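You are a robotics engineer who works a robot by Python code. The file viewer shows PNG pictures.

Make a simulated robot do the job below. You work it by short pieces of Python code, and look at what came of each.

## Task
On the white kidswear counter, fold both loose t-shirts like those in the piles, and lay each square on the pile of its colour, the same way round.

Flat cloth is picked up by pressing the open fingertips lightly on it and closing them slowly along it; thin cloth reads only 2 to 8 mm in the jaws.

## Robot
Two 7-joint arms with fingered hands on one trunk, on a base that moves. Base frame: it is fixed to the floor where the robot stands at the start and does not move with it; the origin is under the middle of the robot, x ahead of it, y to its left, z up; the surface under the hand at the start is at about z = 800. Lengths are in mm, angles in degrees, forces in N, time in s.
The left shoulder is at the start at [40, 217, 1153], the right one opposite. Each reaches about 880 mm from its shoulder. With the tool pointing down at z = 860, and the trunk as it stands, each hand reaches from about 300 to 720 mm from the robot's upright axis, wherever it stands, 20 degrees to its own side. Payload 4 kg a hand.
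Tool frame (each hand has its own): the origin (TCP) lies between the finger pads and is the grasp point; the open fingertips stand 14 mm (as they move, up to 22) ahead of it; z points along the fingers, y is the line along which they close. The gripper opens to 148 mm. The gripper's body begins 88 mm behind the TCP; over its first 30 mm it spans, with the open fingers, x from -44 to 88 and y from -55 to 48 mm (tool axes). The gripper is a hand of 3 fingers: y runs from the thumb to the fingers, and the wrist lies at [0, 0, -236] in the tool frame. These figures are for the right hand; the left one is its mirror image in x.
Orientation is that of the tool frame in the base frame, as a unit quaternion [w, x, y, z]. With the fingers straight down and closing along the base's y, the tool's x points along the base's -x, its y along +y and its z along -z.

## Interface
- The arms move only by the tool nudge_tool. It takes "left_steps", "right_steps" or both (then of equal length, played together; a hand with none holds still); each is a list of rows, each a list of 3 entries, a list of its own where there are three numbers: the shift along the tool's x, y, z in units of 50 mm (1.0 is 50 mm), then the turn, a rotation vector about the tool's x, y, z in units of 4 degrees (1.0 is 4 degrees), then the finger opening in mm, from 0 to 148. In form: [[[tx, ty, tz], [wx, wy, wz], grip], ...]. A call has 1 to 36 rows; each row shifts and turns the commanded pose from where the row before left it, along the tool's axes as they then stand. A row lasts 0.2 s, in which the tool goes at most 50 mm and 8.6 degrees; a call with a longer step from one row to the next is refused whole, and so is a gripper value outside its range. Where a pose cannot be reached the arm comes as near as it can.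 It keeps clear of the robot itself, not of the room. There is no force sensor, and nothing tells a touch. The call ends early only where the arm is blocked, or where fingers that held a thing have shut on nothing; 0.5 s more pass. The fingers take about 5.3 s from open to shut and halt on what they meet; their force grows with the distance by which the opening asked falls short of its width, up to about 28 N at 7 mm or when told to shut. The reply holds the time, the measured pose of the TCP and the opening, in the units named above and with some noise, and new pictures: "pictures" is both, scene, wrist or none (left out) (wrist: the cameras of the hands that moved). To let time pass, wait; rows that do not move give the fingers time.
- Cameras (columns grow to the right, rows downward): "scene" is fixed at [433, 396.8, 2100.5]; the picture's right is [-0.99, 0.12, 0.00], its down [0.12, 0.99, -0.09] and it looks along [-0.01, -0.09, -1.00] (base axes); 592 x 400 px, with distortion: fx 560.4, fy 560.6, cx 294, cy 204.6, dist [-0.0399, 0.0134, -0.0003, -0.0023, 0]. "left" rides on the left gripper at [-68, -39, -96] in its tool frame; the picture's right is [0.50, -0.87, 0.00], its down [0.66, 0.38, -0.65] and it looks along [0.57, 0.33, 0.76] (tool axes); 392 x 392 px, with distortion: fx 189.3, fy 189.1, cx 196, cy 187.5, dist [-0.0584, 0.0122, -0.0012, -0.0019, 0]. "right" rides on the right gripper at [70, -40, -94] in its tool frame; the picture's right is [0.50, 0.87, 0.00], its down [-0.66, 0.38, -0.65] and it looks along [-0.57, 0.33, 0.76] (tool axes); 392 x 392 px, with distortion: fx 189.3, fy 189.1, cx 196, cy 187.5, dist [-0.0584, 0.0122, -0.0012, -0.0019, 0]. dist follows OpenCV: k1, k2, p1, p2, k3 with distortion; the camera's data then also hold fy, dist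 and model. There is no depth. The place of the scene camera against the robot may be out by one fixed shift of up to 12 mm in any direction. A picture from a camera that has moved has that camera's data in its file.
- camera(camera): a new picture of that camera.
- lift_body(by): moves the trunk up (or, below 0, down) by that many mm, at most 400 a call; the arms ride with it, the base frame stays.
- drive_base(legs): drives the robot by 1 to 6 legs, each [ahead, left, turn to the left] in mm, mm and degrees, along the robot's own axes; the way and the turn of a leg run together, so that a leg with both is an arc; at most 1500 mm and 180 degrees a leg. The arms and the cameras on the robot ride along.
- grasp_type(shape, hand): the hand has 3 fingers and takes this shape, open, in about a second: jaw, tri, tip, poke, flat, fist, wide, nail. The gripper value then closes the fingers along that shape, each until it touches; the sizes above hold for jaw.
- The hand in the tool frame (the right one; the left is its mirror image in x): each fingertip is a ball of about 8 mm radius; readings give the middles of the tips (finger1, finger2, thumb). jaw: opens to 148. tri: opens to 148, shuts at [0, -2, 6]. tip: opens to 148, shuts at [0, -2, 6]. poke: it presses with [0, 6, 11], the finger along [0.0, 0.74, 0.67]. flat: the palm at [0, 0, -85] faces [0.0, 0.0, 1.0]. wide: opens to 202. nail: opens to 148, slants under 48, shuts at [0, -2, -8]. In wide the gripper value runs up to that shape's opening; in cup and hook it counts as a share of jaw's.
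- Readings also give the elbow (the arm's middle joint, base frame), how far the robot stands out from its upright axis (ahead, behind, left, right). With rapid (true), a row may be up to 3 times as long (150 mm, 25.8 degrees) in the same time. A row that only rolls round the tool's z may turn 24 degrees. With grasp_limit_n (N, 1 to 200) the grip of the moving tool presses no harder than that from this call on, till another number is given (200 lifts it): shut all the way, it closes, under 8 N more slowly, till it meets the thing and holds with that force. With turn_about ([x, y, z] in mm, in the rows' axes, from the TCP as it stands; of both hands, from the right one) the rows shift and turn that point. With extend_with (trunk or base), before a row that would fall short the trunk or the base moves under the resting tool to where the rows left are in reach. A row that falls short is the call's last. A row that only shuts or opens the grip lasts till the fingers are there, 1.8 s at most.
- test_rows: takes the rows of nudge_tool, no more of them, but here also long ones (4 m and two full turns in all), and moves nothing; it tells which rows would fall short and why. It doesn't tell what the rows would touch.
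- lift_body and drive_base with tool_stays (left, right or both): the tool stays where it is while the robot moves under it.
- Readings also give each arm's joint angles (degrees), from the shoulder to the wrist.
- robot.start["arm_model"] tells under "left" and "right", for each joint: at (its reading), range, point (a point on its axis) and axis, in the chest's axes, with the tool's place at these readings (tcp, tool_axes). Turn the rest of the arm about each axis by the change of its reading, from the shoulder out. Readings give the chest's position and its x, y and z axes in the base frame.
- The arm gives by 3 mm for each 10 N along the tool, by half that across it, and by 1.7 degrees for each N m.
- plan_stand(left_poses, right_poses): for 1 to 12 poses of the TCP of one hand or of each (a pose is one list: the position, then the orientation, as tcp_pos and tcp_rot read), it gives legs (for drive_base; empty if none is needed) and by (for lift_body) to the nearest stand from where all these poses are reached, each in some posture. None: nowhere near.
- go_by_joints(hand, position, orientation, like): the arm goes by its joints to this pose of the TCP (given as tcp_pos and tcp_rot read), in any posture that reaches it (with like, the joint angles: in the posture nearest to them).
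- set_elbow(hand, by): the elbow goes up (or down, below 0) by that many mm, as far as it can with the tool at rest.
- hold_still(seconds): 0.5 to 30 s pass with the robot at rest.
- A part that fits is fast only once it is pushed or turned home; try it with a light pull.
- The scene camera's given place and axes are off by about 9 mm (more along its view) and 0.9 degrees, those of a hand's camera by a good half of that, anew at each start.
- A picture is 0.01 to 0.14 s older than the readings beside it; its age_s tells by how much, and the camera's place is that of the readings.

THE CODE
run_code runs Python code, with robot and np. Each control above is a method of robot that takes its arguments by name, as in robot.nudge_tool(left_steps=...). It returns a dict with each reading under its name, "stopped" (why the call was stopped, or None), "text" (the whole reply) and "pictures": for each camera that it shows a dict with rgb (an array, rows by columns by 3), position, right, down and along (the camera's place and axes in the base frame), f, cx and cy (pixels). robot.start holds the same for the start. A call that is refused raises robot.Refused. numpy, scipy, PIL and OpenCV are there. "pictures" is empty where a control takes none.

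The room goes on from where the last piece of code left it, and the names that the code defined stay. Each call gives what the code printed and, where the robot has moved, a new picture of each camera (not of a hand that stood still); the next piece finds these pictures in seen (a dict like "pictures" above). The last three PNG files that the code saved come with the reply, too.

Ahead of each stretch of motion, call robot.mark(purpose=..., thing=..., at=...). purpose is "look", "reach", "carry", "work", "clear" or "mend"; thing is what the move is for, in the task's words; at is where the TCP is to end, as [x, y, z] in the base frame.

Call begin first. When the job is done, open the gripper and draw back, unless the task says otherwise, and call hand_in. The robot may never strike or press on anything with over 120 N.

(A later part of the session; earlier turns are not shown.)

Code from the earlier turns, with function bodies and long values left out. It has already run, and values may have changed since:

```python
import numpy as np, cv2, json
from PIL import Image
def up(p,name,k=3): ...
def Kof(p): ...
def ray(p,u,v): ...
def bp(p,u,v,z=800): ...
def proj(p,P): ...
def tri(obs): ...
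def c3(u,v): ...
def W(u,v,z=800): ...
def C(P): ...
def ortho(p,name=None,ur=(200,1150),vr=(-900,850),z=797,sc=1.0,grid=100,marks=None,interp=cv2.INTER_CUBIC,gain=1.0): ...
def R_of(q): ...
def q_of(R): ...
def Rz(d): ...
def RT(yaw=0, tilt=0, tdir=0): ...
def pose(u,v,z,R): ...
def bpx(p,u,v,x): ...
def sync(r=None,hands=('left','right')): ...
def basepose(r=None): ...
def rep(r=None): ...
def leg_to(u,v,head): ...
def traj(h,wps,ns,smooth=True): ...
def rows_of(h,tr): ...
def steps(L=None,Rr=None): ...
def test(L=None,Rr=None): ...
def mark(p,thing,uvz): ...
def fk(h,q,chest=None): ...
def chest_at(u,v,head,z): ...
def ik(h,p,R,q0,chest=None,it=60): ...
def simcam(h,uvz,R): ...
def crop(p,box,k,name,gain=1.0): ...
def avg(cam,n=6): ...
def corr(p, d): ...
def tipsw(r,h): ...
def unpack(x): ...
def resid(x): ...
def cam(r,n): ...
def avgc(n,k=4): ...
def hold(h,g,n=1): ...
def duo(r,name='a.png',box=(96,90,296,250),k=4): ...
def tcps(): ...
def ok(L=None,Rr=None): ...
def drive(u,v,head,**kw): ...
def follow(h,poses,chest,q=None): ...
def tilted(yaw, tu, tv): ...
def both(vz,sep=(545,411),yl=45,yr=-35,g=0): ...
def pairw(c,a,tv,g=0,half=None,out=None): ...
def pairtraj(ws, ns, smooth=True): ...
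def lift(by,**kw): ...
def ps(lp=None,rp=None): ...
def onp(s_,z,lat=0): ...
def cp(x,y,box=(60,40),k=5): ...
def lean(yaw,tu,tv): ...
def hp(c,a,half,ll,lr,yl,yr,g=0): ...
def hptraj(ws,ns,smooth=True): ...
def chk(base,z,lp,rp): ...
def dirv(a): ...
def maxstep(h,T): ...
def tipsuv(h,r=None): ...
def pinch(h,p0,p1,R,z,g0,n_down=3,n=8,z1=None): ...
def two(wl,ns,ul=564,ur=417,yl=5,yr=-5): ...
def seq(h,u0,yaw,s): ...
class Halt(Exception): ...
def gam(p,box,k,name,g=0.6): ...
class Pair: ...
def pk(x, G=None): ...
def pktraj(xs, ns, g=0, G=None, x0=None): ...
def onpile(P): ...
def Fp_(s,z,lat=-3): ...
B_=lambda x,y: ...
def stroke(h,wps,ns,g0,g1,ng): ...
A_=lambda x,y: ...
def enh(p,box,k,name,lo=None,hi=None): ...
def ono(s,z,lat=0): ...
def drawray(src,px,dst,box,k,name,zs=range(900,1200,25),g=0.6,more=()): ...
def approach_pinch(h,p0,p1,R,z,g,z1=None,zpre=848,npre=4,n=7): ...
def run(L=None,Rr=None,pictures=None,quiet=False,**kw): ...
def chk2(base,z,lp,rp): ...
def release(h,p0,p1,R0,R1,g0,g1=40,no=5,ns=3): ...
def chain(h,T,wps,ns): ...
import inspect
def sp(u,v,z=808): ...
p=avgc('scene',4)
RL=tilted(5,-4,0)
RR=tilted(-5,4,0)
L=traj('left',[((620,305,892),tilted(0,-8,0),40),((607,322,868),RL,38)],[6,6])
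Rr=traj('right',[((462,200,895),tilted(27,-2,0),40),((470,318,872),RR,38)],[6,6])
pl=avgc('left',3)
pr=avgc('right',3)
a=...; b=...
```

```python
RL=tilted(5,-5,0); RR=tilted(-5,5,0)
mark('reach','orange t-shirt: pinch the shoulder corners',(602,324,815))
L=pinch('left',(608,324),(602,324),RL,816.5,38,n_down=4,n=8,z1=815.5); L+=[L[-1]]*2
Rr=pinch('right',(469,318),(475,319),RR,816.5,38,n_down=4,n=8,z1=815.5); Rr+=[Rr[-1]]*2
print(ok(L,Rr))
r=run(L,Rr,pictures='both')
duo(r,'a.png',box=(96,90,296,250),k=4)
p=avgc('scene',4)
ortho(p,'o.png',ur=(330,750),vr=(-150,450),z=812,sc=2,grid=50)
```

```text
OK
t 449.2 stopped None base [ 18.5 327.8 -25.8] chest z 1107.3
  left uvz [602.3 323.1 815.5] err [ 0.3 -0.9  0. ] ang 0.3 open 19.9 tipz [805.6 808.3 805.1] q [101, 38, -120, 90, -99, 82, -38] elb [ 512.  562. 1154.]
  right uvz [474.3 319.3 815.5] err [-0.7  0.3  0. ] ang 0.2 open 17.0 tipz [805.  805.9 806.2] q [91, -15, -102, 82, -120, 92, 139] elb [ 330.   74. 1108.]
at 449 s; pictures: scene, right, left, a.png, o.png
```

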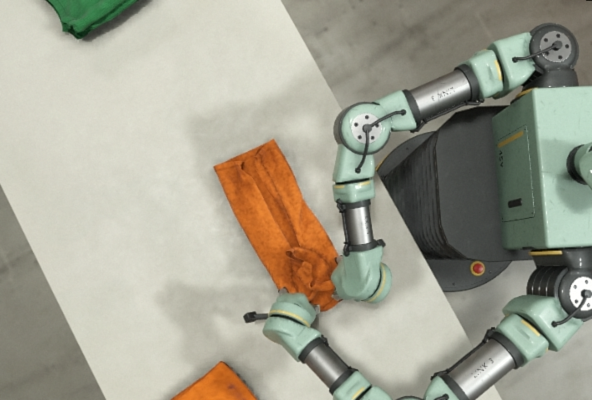

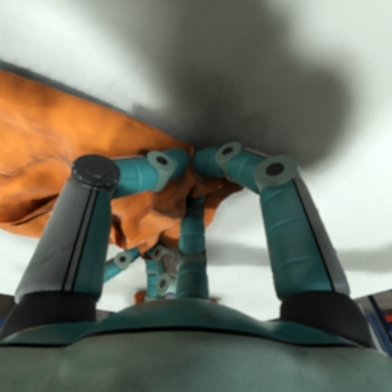

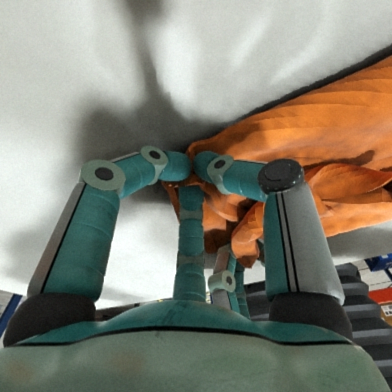

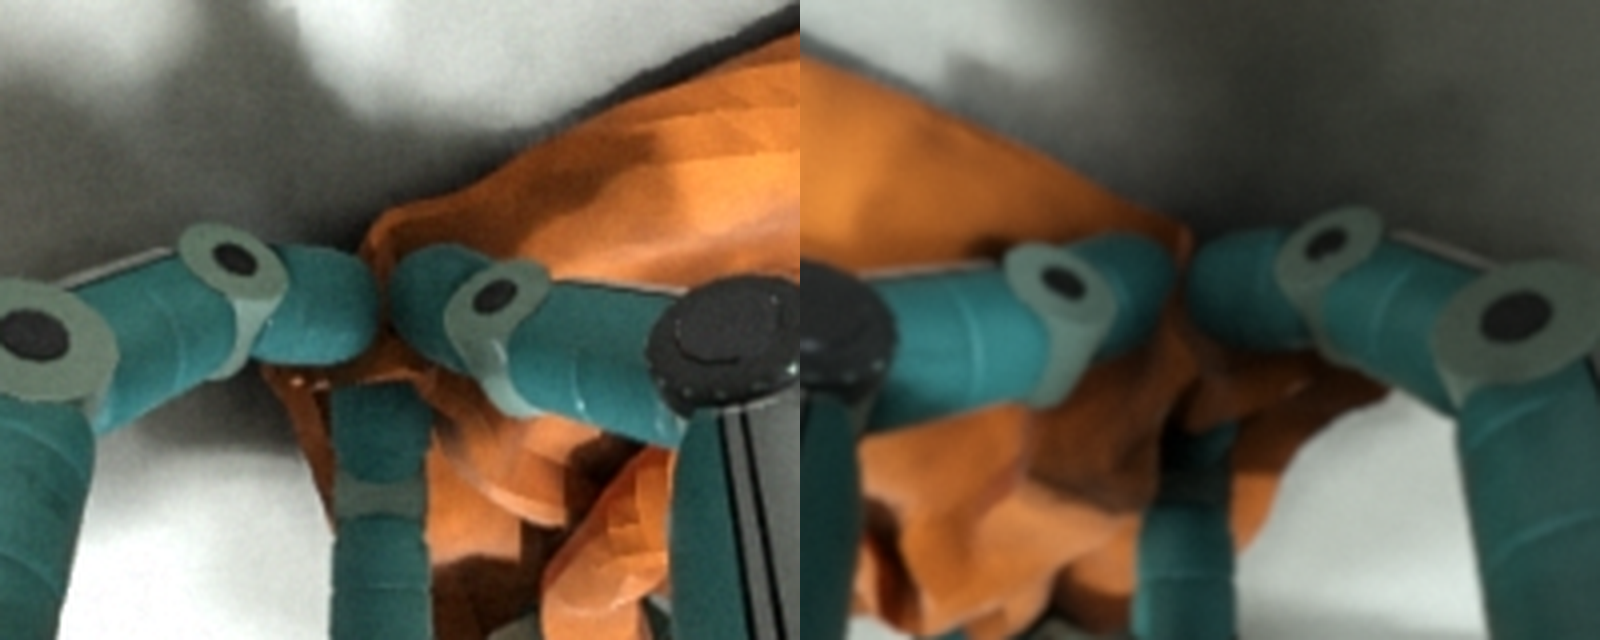

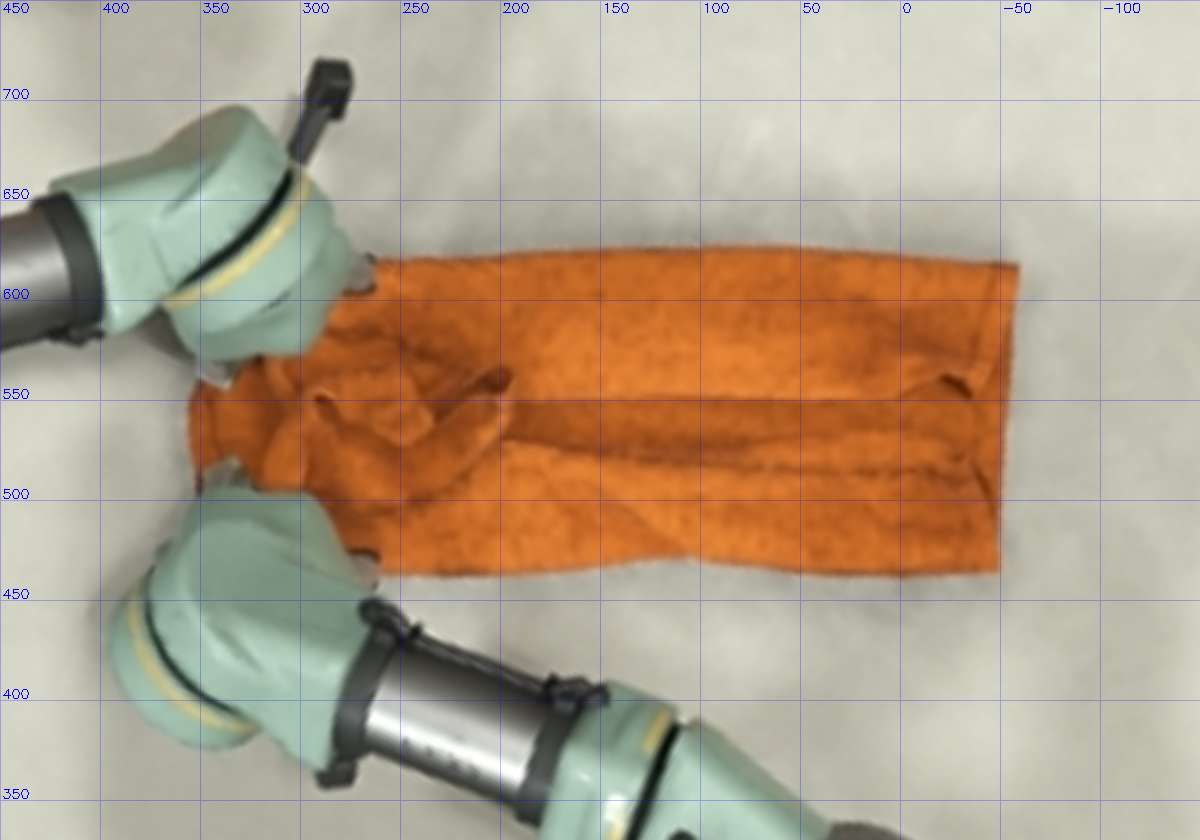

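```python
def fw(v,z,t,du=0,dv=(2,-2)):
    return (((602+du,v+dv[0],z),tilted(5,-5,t),0),((475+du,v+dv[1],z),tilted(-5,5,t),0))
def ftraj(ws,ns):
    ws=[fw(*w) for w in ws]
    return traj('left',[w[0] for w in ws],ns),traj('right',[w[1] for w in ws],ns)
L,Rr=ftraj([(303,848,0,1,(1,-1)),(228,918,4,2,(-1,1)),(135,1005,8,3,(-3,3))],[3,5,7])
print(ok(L,Rr),maxstep('left',L))
for b in [(18.5,328,-26),(27,140,-30),(27,140,-26),(27,160,-26),(27,120,-26)]:
    print(b)
    ws=[fw(135,1005,8,3),fw(40,960,17,3),fw(-45,850,25,3)]
    for o in chk2(b,1107,[(w[0][0],w[0][1]) for w in ws],[(w[1][0],w[1][1]) for w in ws]): print('  ',o)
```

```text
OK (np.float64(22.7), np.float64(0.8))
(18.5, 328, -26)
   ('l', [109, -2, -120, 32, -99, 126, -74], np.float64(0.0))
   ('l', [102, -2, -110, 32, -99, 113, -63], np.float64(63.7))
   ('l', [94, -2, -105, 32, -99, 113, -60], np.float64(163.7))
   ('r', [111, 13, -99, 86, -95, 94, 112], np.float64(0.0))
   ('r', [104, 25, -99, 83, -92, 90, 97], np.float64(0.0))
   ('r', [90, 31, -99, 69, -87, 86, 76], np.float64(0.1))
(27, 140, -30)
   ('l', [121, 39, -118, 86, -102, 115, -53], np.float64(0.0))
   ('l', [112, 19, -121, 68, -102, 118, -55], np.float64(0.1))
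   ('l', [93, -7, -131, 25, -104, 125, -73], np.float64(0.1))
   ('r', [112, -14, -93, 76, -96, 94, 126], np.float64(0.0))
   ('r', [102, 3, -93, 87, -96, 86, 123], np.float64(0.1))
   ('r', [88, 16, -95, 87, -96, 76, 110], np.float64(0.1))
(27, 140, -26)
   ('l', [119, 33, -117, 82, -101, 114, -55], np.float64(0.0))
   ('l', [111, 12, -121, 61, -101, 118, -59], np.float64(0.0))
   ('l', [91, -13, -133, 18, -104, 125, -77], np.float64(7.1))
   ('r', [112, -10, -93, 80, -96, 93, 130], np.float64(0.0))
   ('r', [102, 8, -93, 91, -97, 85, 126], np.float64(0.1))
   ('r', [88, 21, -95, 91, -97, 75, 114], np.float64(0.1))
(27, 160, -26)
   ('l', [118, 30, -117, 79, -100, 114, -55], np.float64(0.0))
   ('l', [110, 9, -122, 56, -101, 120, -61], np.float64(0.0))
   ('l', [91, -10, -115, 26, -119, 125, -70], np.float64(17.7))
   ('r', [112, -7, -93, 82, -96, 93, 129], np.float64(0.0))
   ('r', [102, 10, -93, 92, -96, 85, 124], np.float64(0.1))
   ('r', [88, 23, -96, 90, -96, 76, 111], np.float64(0.1))
(27, 120, -26)
   ('l', [120, 36, -118, 84, -101, 114, -56], np.float64(0.0))
   ('l', [112, 16, -121, 66, -102, 117, -57], np.float64(0.1))
   ('l', [92, -10, -132, 22, -104, 125, -76], np.float64(0.1))
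   ('r', [112, -13, -93, 78, -96, 93, 131], np.float64(0.1))
   ('r', [102, 5, -93, 91, -97, 85, 128], np.float64(0.1))
   ('r', [88, 19, -95, 92, -98, 74, 117], np.float64(0.1))
at 449 s; pictures: scene
```

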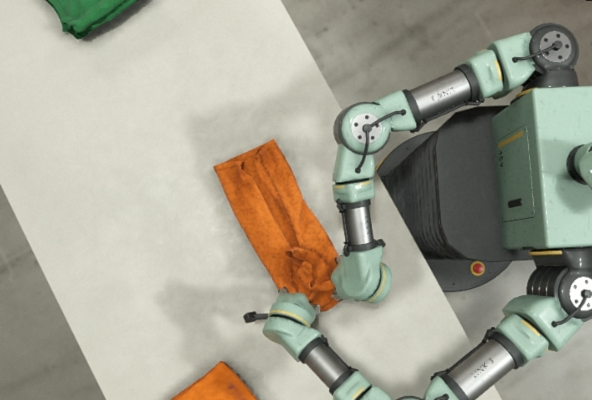

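```python
mark('work','orange t-shirt: fold the shoulders over onto the hem',(605,135,1005))
L,Rr=ftraj([(303,848,0,1,(2,-2)),(228,918,4,2,(1,-1)),(135,1005,8,3,(0,0))],[3,5,7])
r=run(L,Rr,pictures='both')
p=avgc('scene',4)
ortho(p,'o.png',ur=(330,750),vr=(-150,450),z=806,sc=2,grid=50)
Image.fromarray(np.hstack([cv2.resize(r['pictures'][h]['rgb'].astype(np.uint8),None,fx=2,fy=2,interpolation=cv2.INTER_CUBIC) for h in ('left','right')])).save('a.png')
```

```text
t 453.5 stopped None base [ 18.5 327.8 -25.8] chest z 1107.3
  left uvz [ 604.7  134.3 1005.3] err [-0.3 -0.7  0.3] ang 0.1 open 19.9 tipz [995.9 998.5 993.5] q [112, -1, -124, 38, -91, 121, -69] elb [ 449.  326. 1230.]
  right uvz [ 478.1  134.3 1004.7] err [ 0.1 -0.7 -0.3] ang 0.2 open 17.0 tipz [994.8 995.7 994. ] q [107, 14, -91, 89, -103, 101, 114] elb [ 251.  -88. 1216.]
at 454 s; pictures: scene, right, left, o.png, a.png
```

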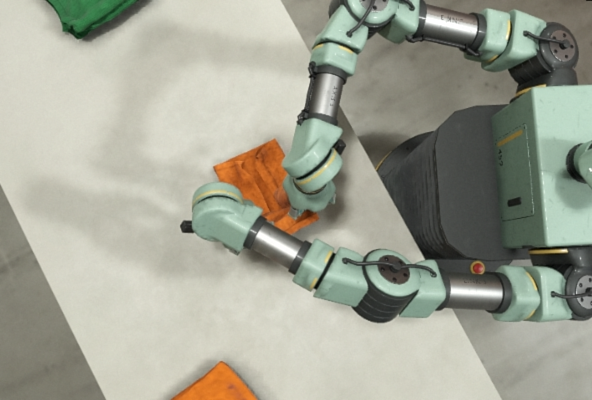

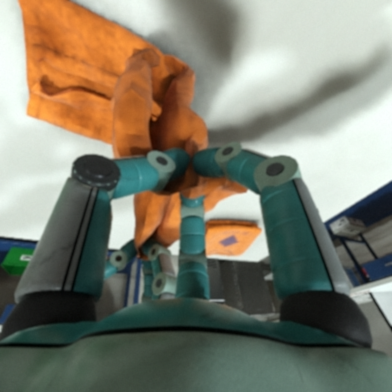

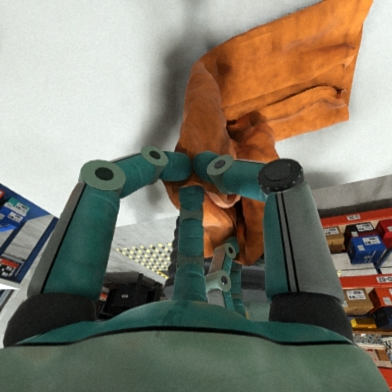

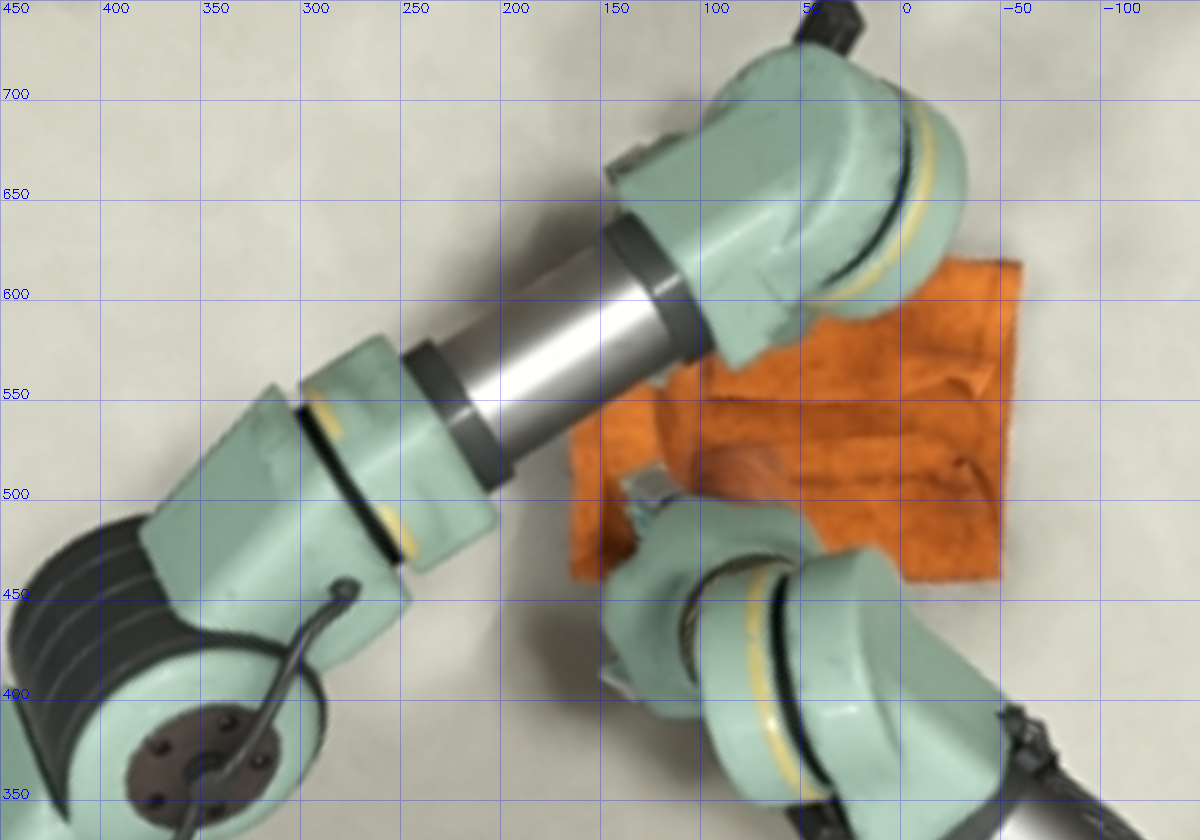

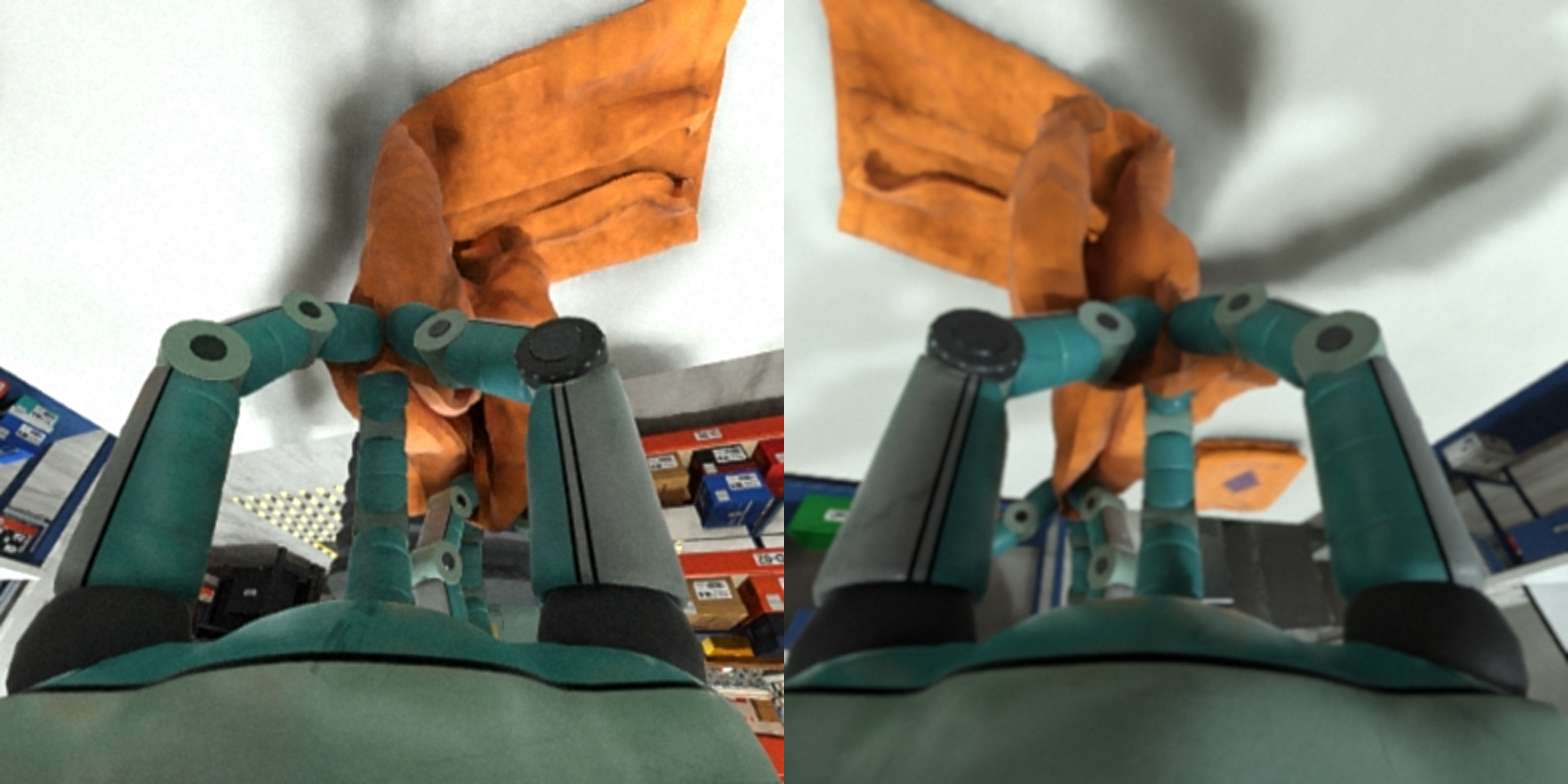

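```python
pl=avgc('left',3); pr=avgc('right',3)
a=ortho(pl,None,ur=(420,680),vr=(-100,220),z=808,sc=2.4,grid=50)
b=ortho(pr,None,ur=(420,680),vr=(-100,220),z=808,sc=2.4,grid=50)
Image.fromarray(np.hstack([a,b])).save('o.png')
gam(pl,(150,30,300,170),6,'a.png',0.8)
gam(pr,(90,30,240,170),6,'b.png',0.8)
```

```text
at 454 s; pictures: o.png, a.png, b.png
```

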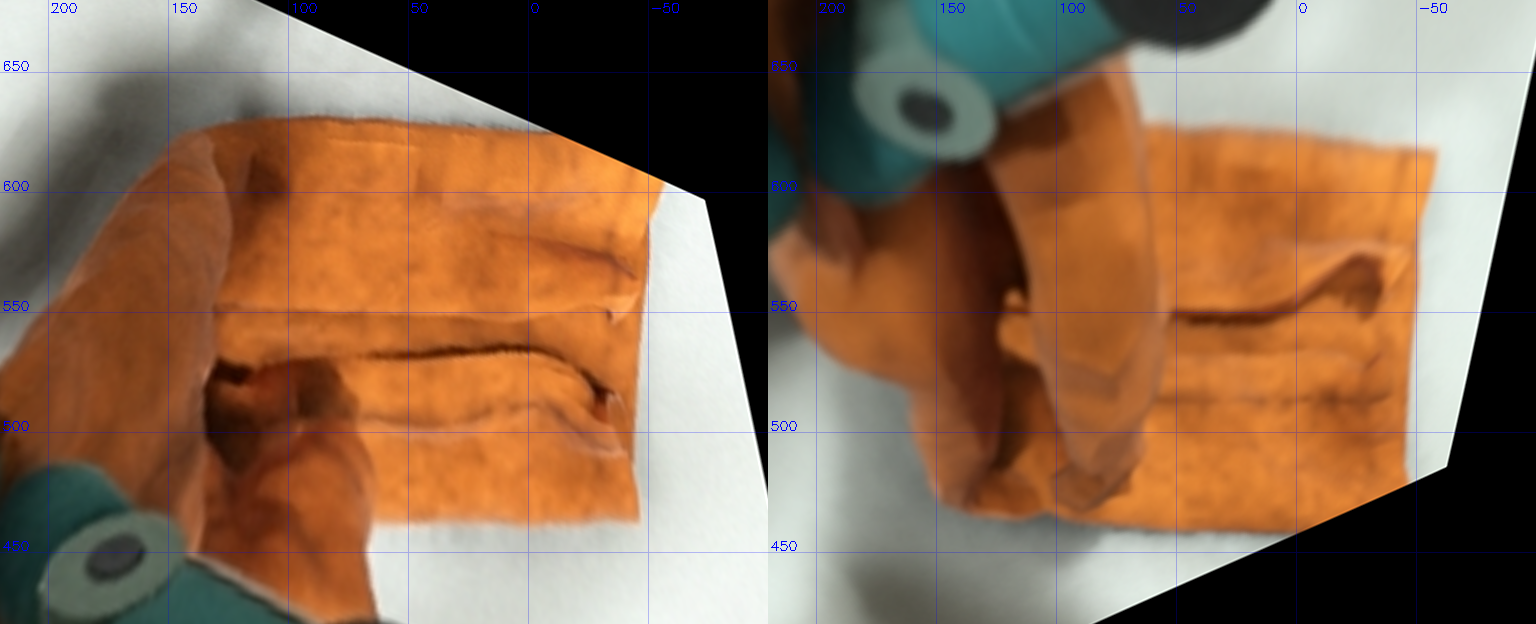

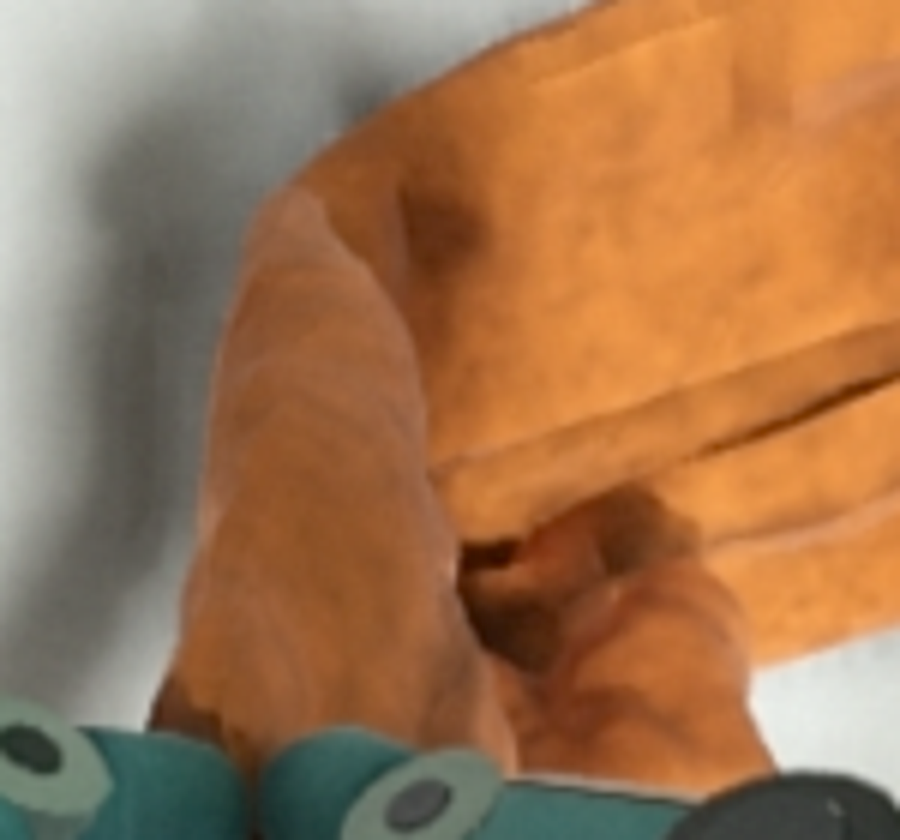

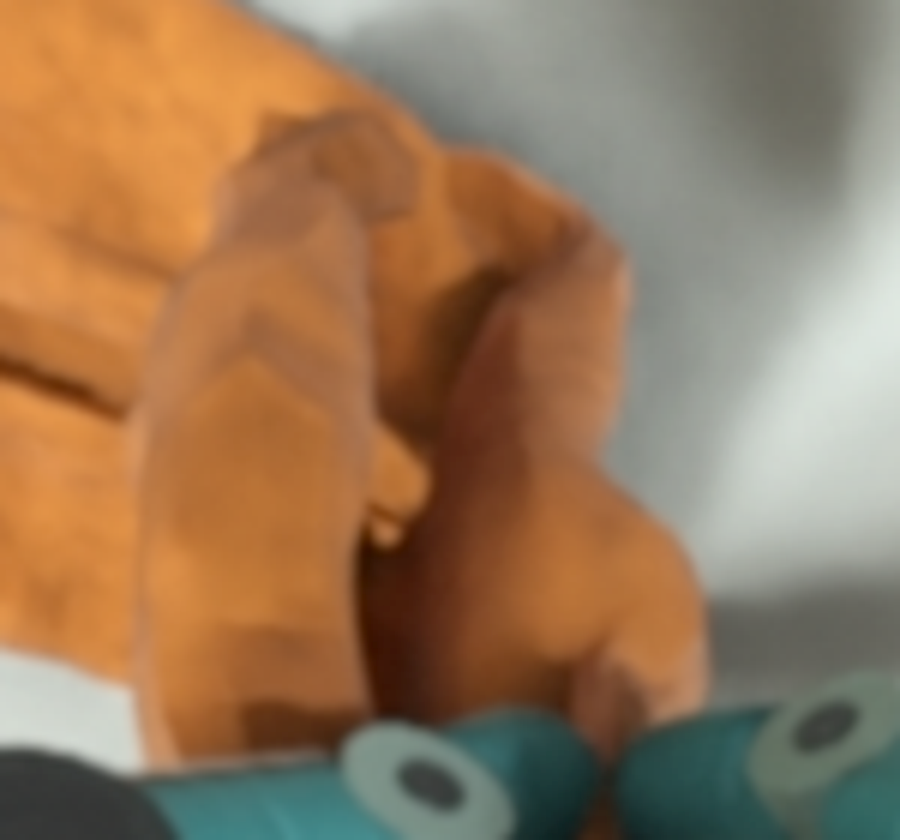

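```python
ps_=avgc('scene',6)
for nm,a,b in [('cuff end',(pl,150+640/6,30+490/6),(pr,90+330/6,30+115/6)),('cuff2',(pl,150+465/6,30+560/6),(pr,90+400/6,30+530/6)),('cuff3',(pl,150+690/6,30+530/6),(pr,90+260/6,30+120/6))]:
    X,res=tri([a,b]); print(nm,np.round(C(X),1),np.round(res,1))
print(C(pl['position']),C(pr['position']))
def rays(p,x,y,zs):
    return [np.round(C(bp(p,x,y,z)),0).tolist() for z in zs]
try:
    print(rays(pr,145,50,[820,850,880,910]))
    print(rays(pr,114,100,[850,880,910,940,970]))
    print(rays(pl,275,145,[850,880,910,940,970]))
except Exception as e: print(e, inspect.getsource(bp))
ortho(ps_,'o.png',ur=(400,680),vr=(-100,220),z=850,sc=3.5,grid=50,gain=1.2)
gam(pl,(190,90,300,280),5,'a.png',0.7)
gam(pr,(100,120,260,280),5,'b.png',0.7)
```

```text
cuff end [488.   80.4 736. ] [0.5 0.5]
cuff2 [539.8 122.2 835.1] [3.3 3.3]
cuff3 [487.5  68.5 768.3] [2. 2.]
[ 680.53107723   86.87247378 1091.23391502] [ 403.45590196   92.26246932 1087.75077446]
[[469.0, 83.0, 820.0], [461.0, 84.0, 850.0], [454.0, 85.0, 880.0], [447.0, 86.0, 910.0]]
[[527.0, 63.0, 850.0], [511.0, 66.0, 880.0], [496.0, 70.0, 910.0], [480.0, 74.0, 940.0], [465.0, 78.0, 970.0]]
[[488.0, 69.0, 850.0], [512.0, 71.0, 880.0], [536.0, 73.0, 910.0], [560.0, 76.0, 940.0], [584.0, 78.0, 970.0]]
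at 454 s; pictures: o.png, a.png, b.png
```

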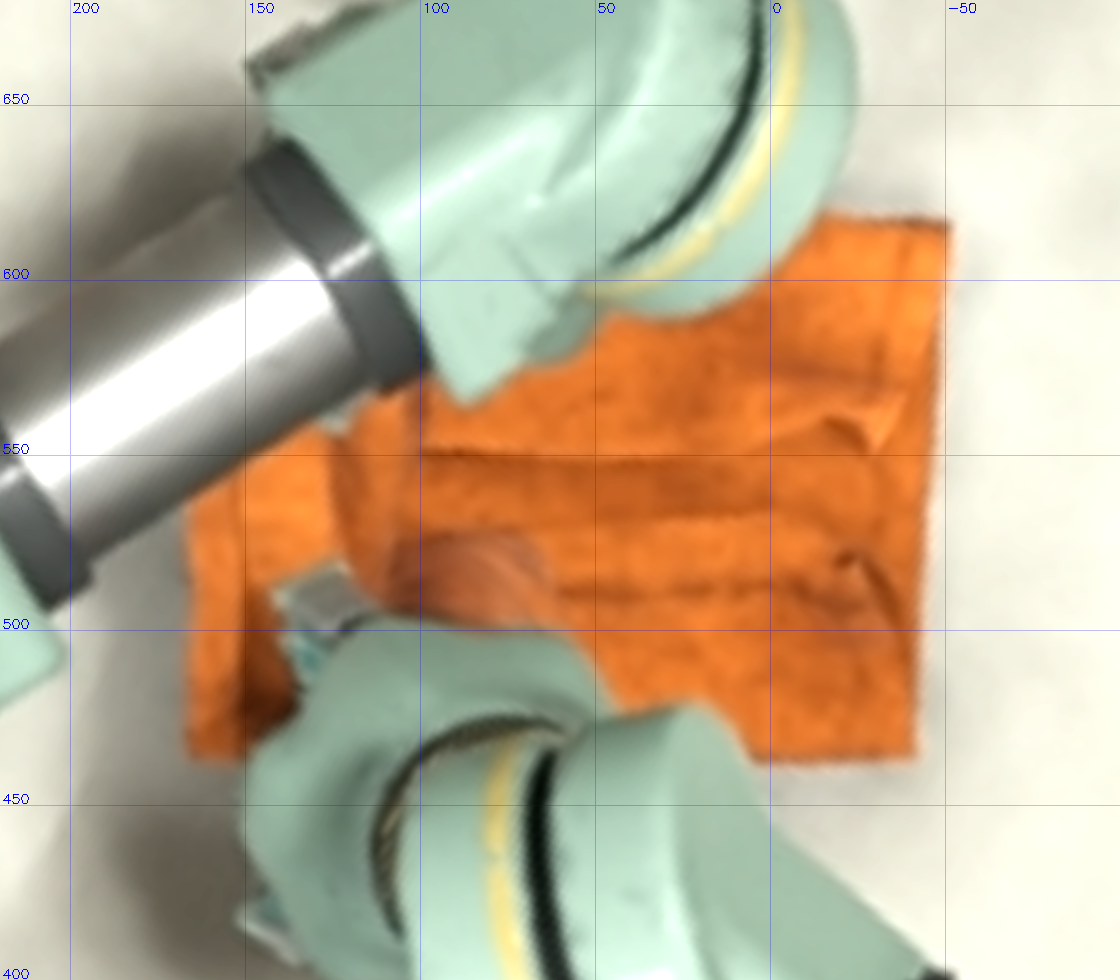

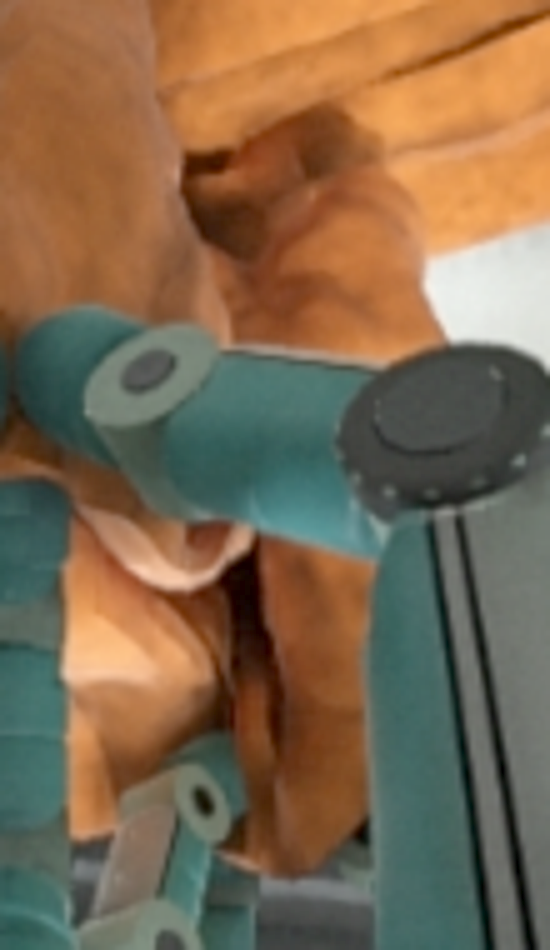

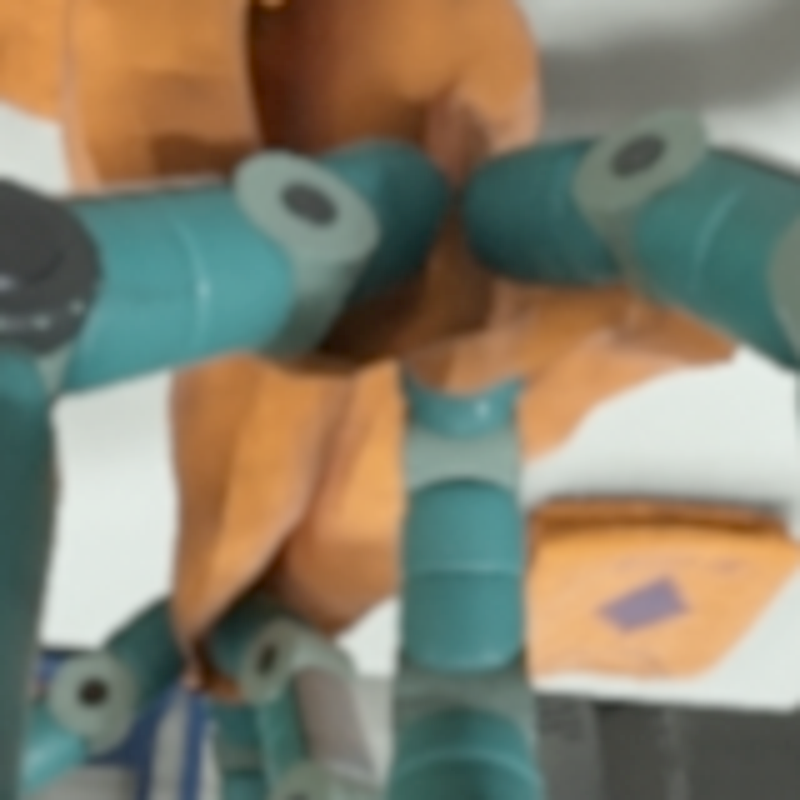

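```python
mark('work','orange t-shirt: fold the shoulders over onto the hem',(605,-50,850))
r=drive(27,135,-29,tool_stays='both')
print(tcps())
L,Rr=ftraj([(58,998,13,3,(-1,1)),(-8,948,18,3,(-2,2)),(-40,895,22,3,(-2,2))],[4,4,4])
print(ok(L,Rr),maxstep('left',L))
Image.fromarray(np.hstack([cv2.resize(avgc(h,1)['rgb'].astype(np.uint8),None,fx=2,fy=2,interpolation=cv2.INTER_CUBIC) for h in ('left','right')])).save('a.png')
```

```text
t 459.0 stopped None base [ 27.4 134.9 -28.9] chest z 1107.3
  left uvz [ 602.4  131.2 1004. ] err [0. 0. 0.] ang 0.0 open 19.9 tipz [994.6 997.3 992.2] q [125, 37, -124, 88, -95, 109, -51] elb [ 495.  348. 1272.]
  right uvz [ 477.2  129.5 1004.7] err [0. 0. 0.] ang 0.0 open 17.0 tipz [994.1 995.7 994. ] q [108, -13, -87, 79, -104, 99, 129] elb [ 303. -140. 1220.]
[array([ 602.41949378,  131.23929866, 1004.        ]), array([ 477.15834724,  129.52606555, 1004.7       ])]
OK (np.float64(22.9), np.float64(1.2))
at 459 s; pictures: scene, right, left, a.png
```

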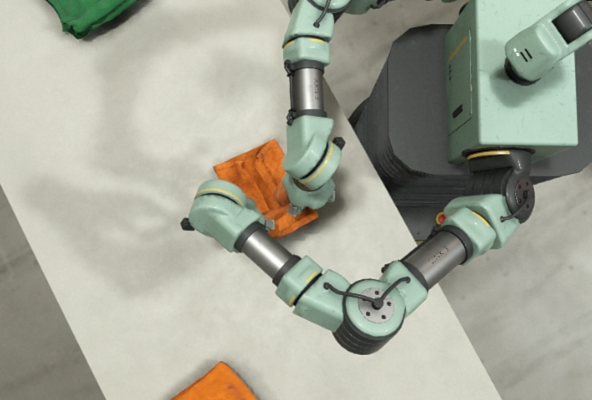

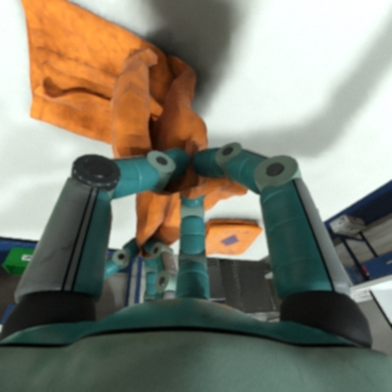

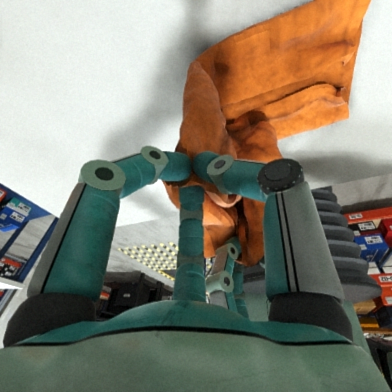

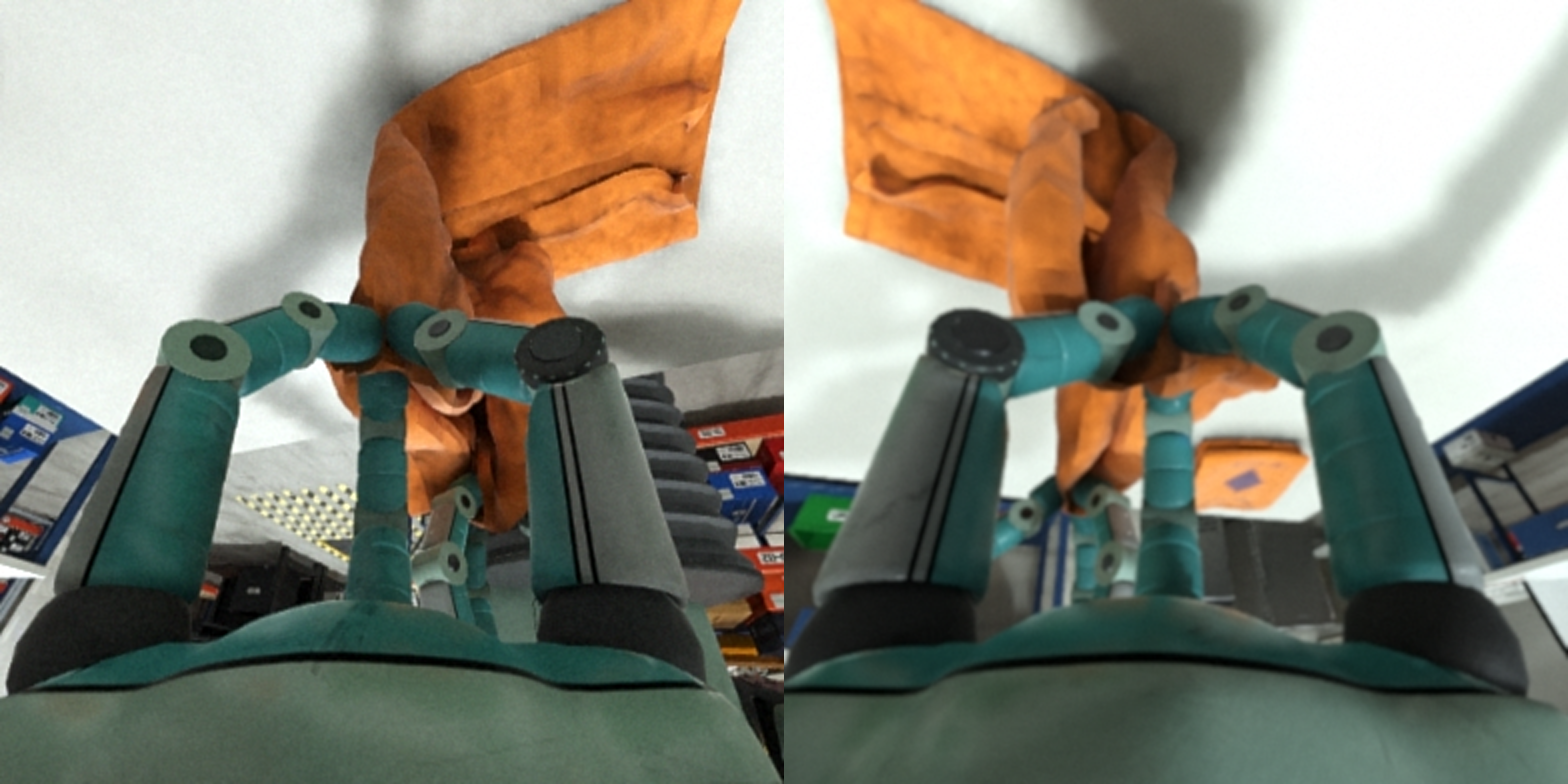

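```python
L,Rr=ftraj([(58,998,13,9,(-1,1)),(-8,946,18,15,(-2,2))],[4,5])
r=run(L,Rr,pictures='both')
p=avgc('scene',4)
ortho(p,'o.png',ur=(380,720),vr=(-150,250),z=815,sc=2.5,grid=50)
pl=avgc('left',2); pr=avgc('right',2)
Image.fromarray(np.hstack([cv2.resize(x['rgb'].astype(np.uint8),None,fx=2,fy=2,interpolation=cv2.INTER_CUBIC) for x in (pl,pr)])).save('a.png')
```

```text
t 462.5 stopped None base [ 27.4 134.9 -28.9] chest z 1107.3
  left uvz [618.3 -12.6 947. ] err [ 1.3 -2.6  1. ] ang 0.3 open 19.9 tipz [938.1 940.8 933.6] q [110, 7, -128, 53, -95, 117, -61] elb [ 487.  151. 1218.]
  right uvz [489.5  -7.  946.3] err [-0.5 -1.   0.3] ang 0.2 open 17.0 tipz [936.6 938.1 934.1] q [97, 8, -88, 88, -104, 91, 118] elb [ 266. -273. 1152.]
at 463 s; pictures: scene, right, left, o.png, a.png
```

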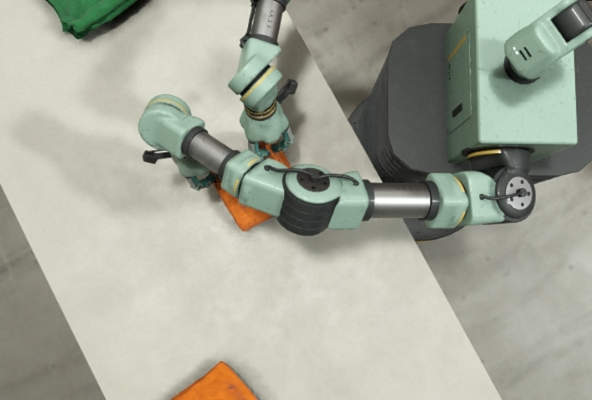

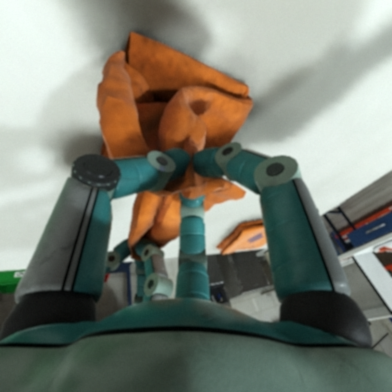

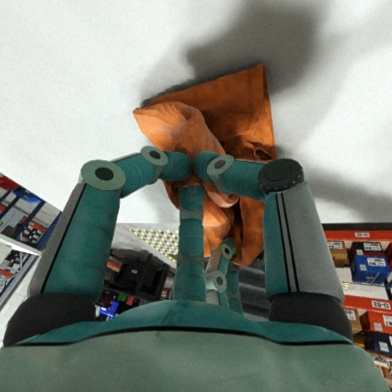

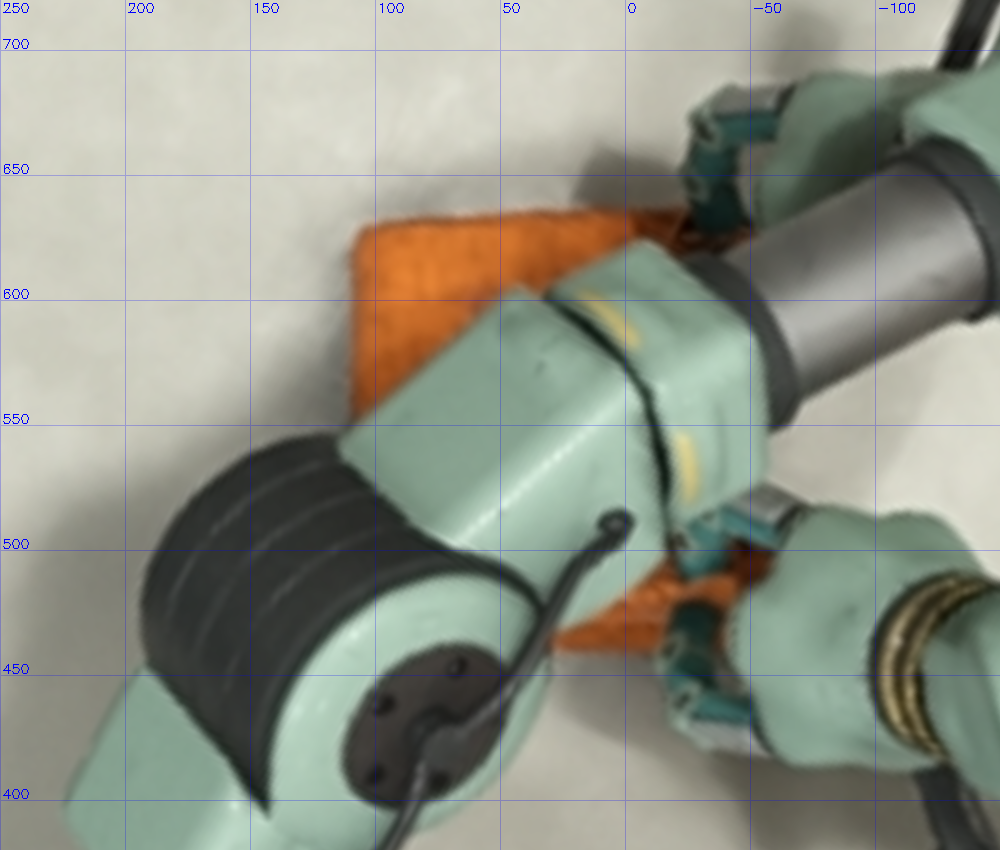

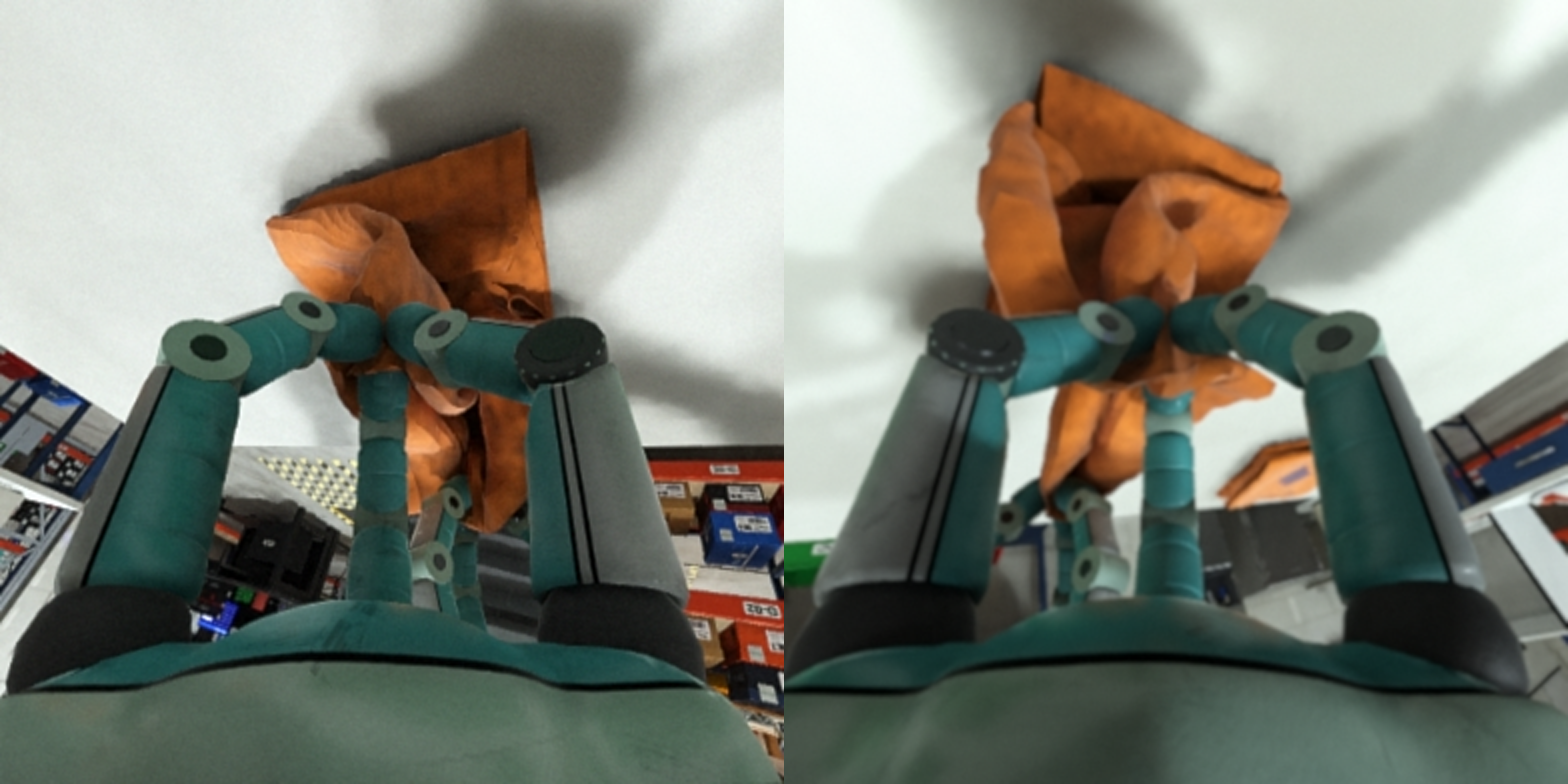

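```python
a=ortho(pl,None,ur=(420,680),vr=(-150,170),z=806,sc=2.4,grid=50)
b=ortho(pr,None,ur=(420,680),vr=(-150,170),z=806,sc=2.4,grid=50)
Image.fromarray(np.hstack([a,b])).save('o.png')
gam(pl,(170,100,300,280),5,'a.png',0.65)
gam(pr,(85,20,265,170),6,'b.png',0.75)
print(C(pl['position']),C(pr['position']))
print('tip',rays(pr,122,51,[810,830,850,870,890]))
print('side',rays(pr,97,92,[830,850,870,890,910]))
print('in',rays(pr,143,150,[850,870,890,910,930]))
print('fold',rays(pr,252,102,[810,820,830]),rays(pl,133,112,[810,820,830]))
```

```text
[ 693.54362517  -75.19552752 1023.12068273] [ 414.86396052  -63.29359883 1020.71366874]
tip [[476.0, -53.0, 810.0], [470.0, -54.0, 830.0], [464.0, -55.0, 850.0], [459.0, -56.0, 870.0], [453.0, -57.0, 890.0]]
side [[511.0, -69.0, 830.0], [501.0, -68.0, 850.0], [491.0, -67.0, 870.0], [481.0, -67.0, 890.0], [471.0, -66.0, 910.0]]
in [[553.0, -17.0, 850.0], [537.0, -22.0, 870.0], [521.0, -28.0, 890.0], [505.0, -33.0, 910.0], [489.0, -38.0, 930.0]]
fold [[473.0, 108.0, 810.0], [471.0, 100.0, 820.0], [468.0, 92.0, 830.0]] [[628.0, 118.0, 810.0], [631.0, 109.0, 820.0], [634.0, 100.0, 830.0]]
at 463 s; pictures: o.png, a.png, b.png
```

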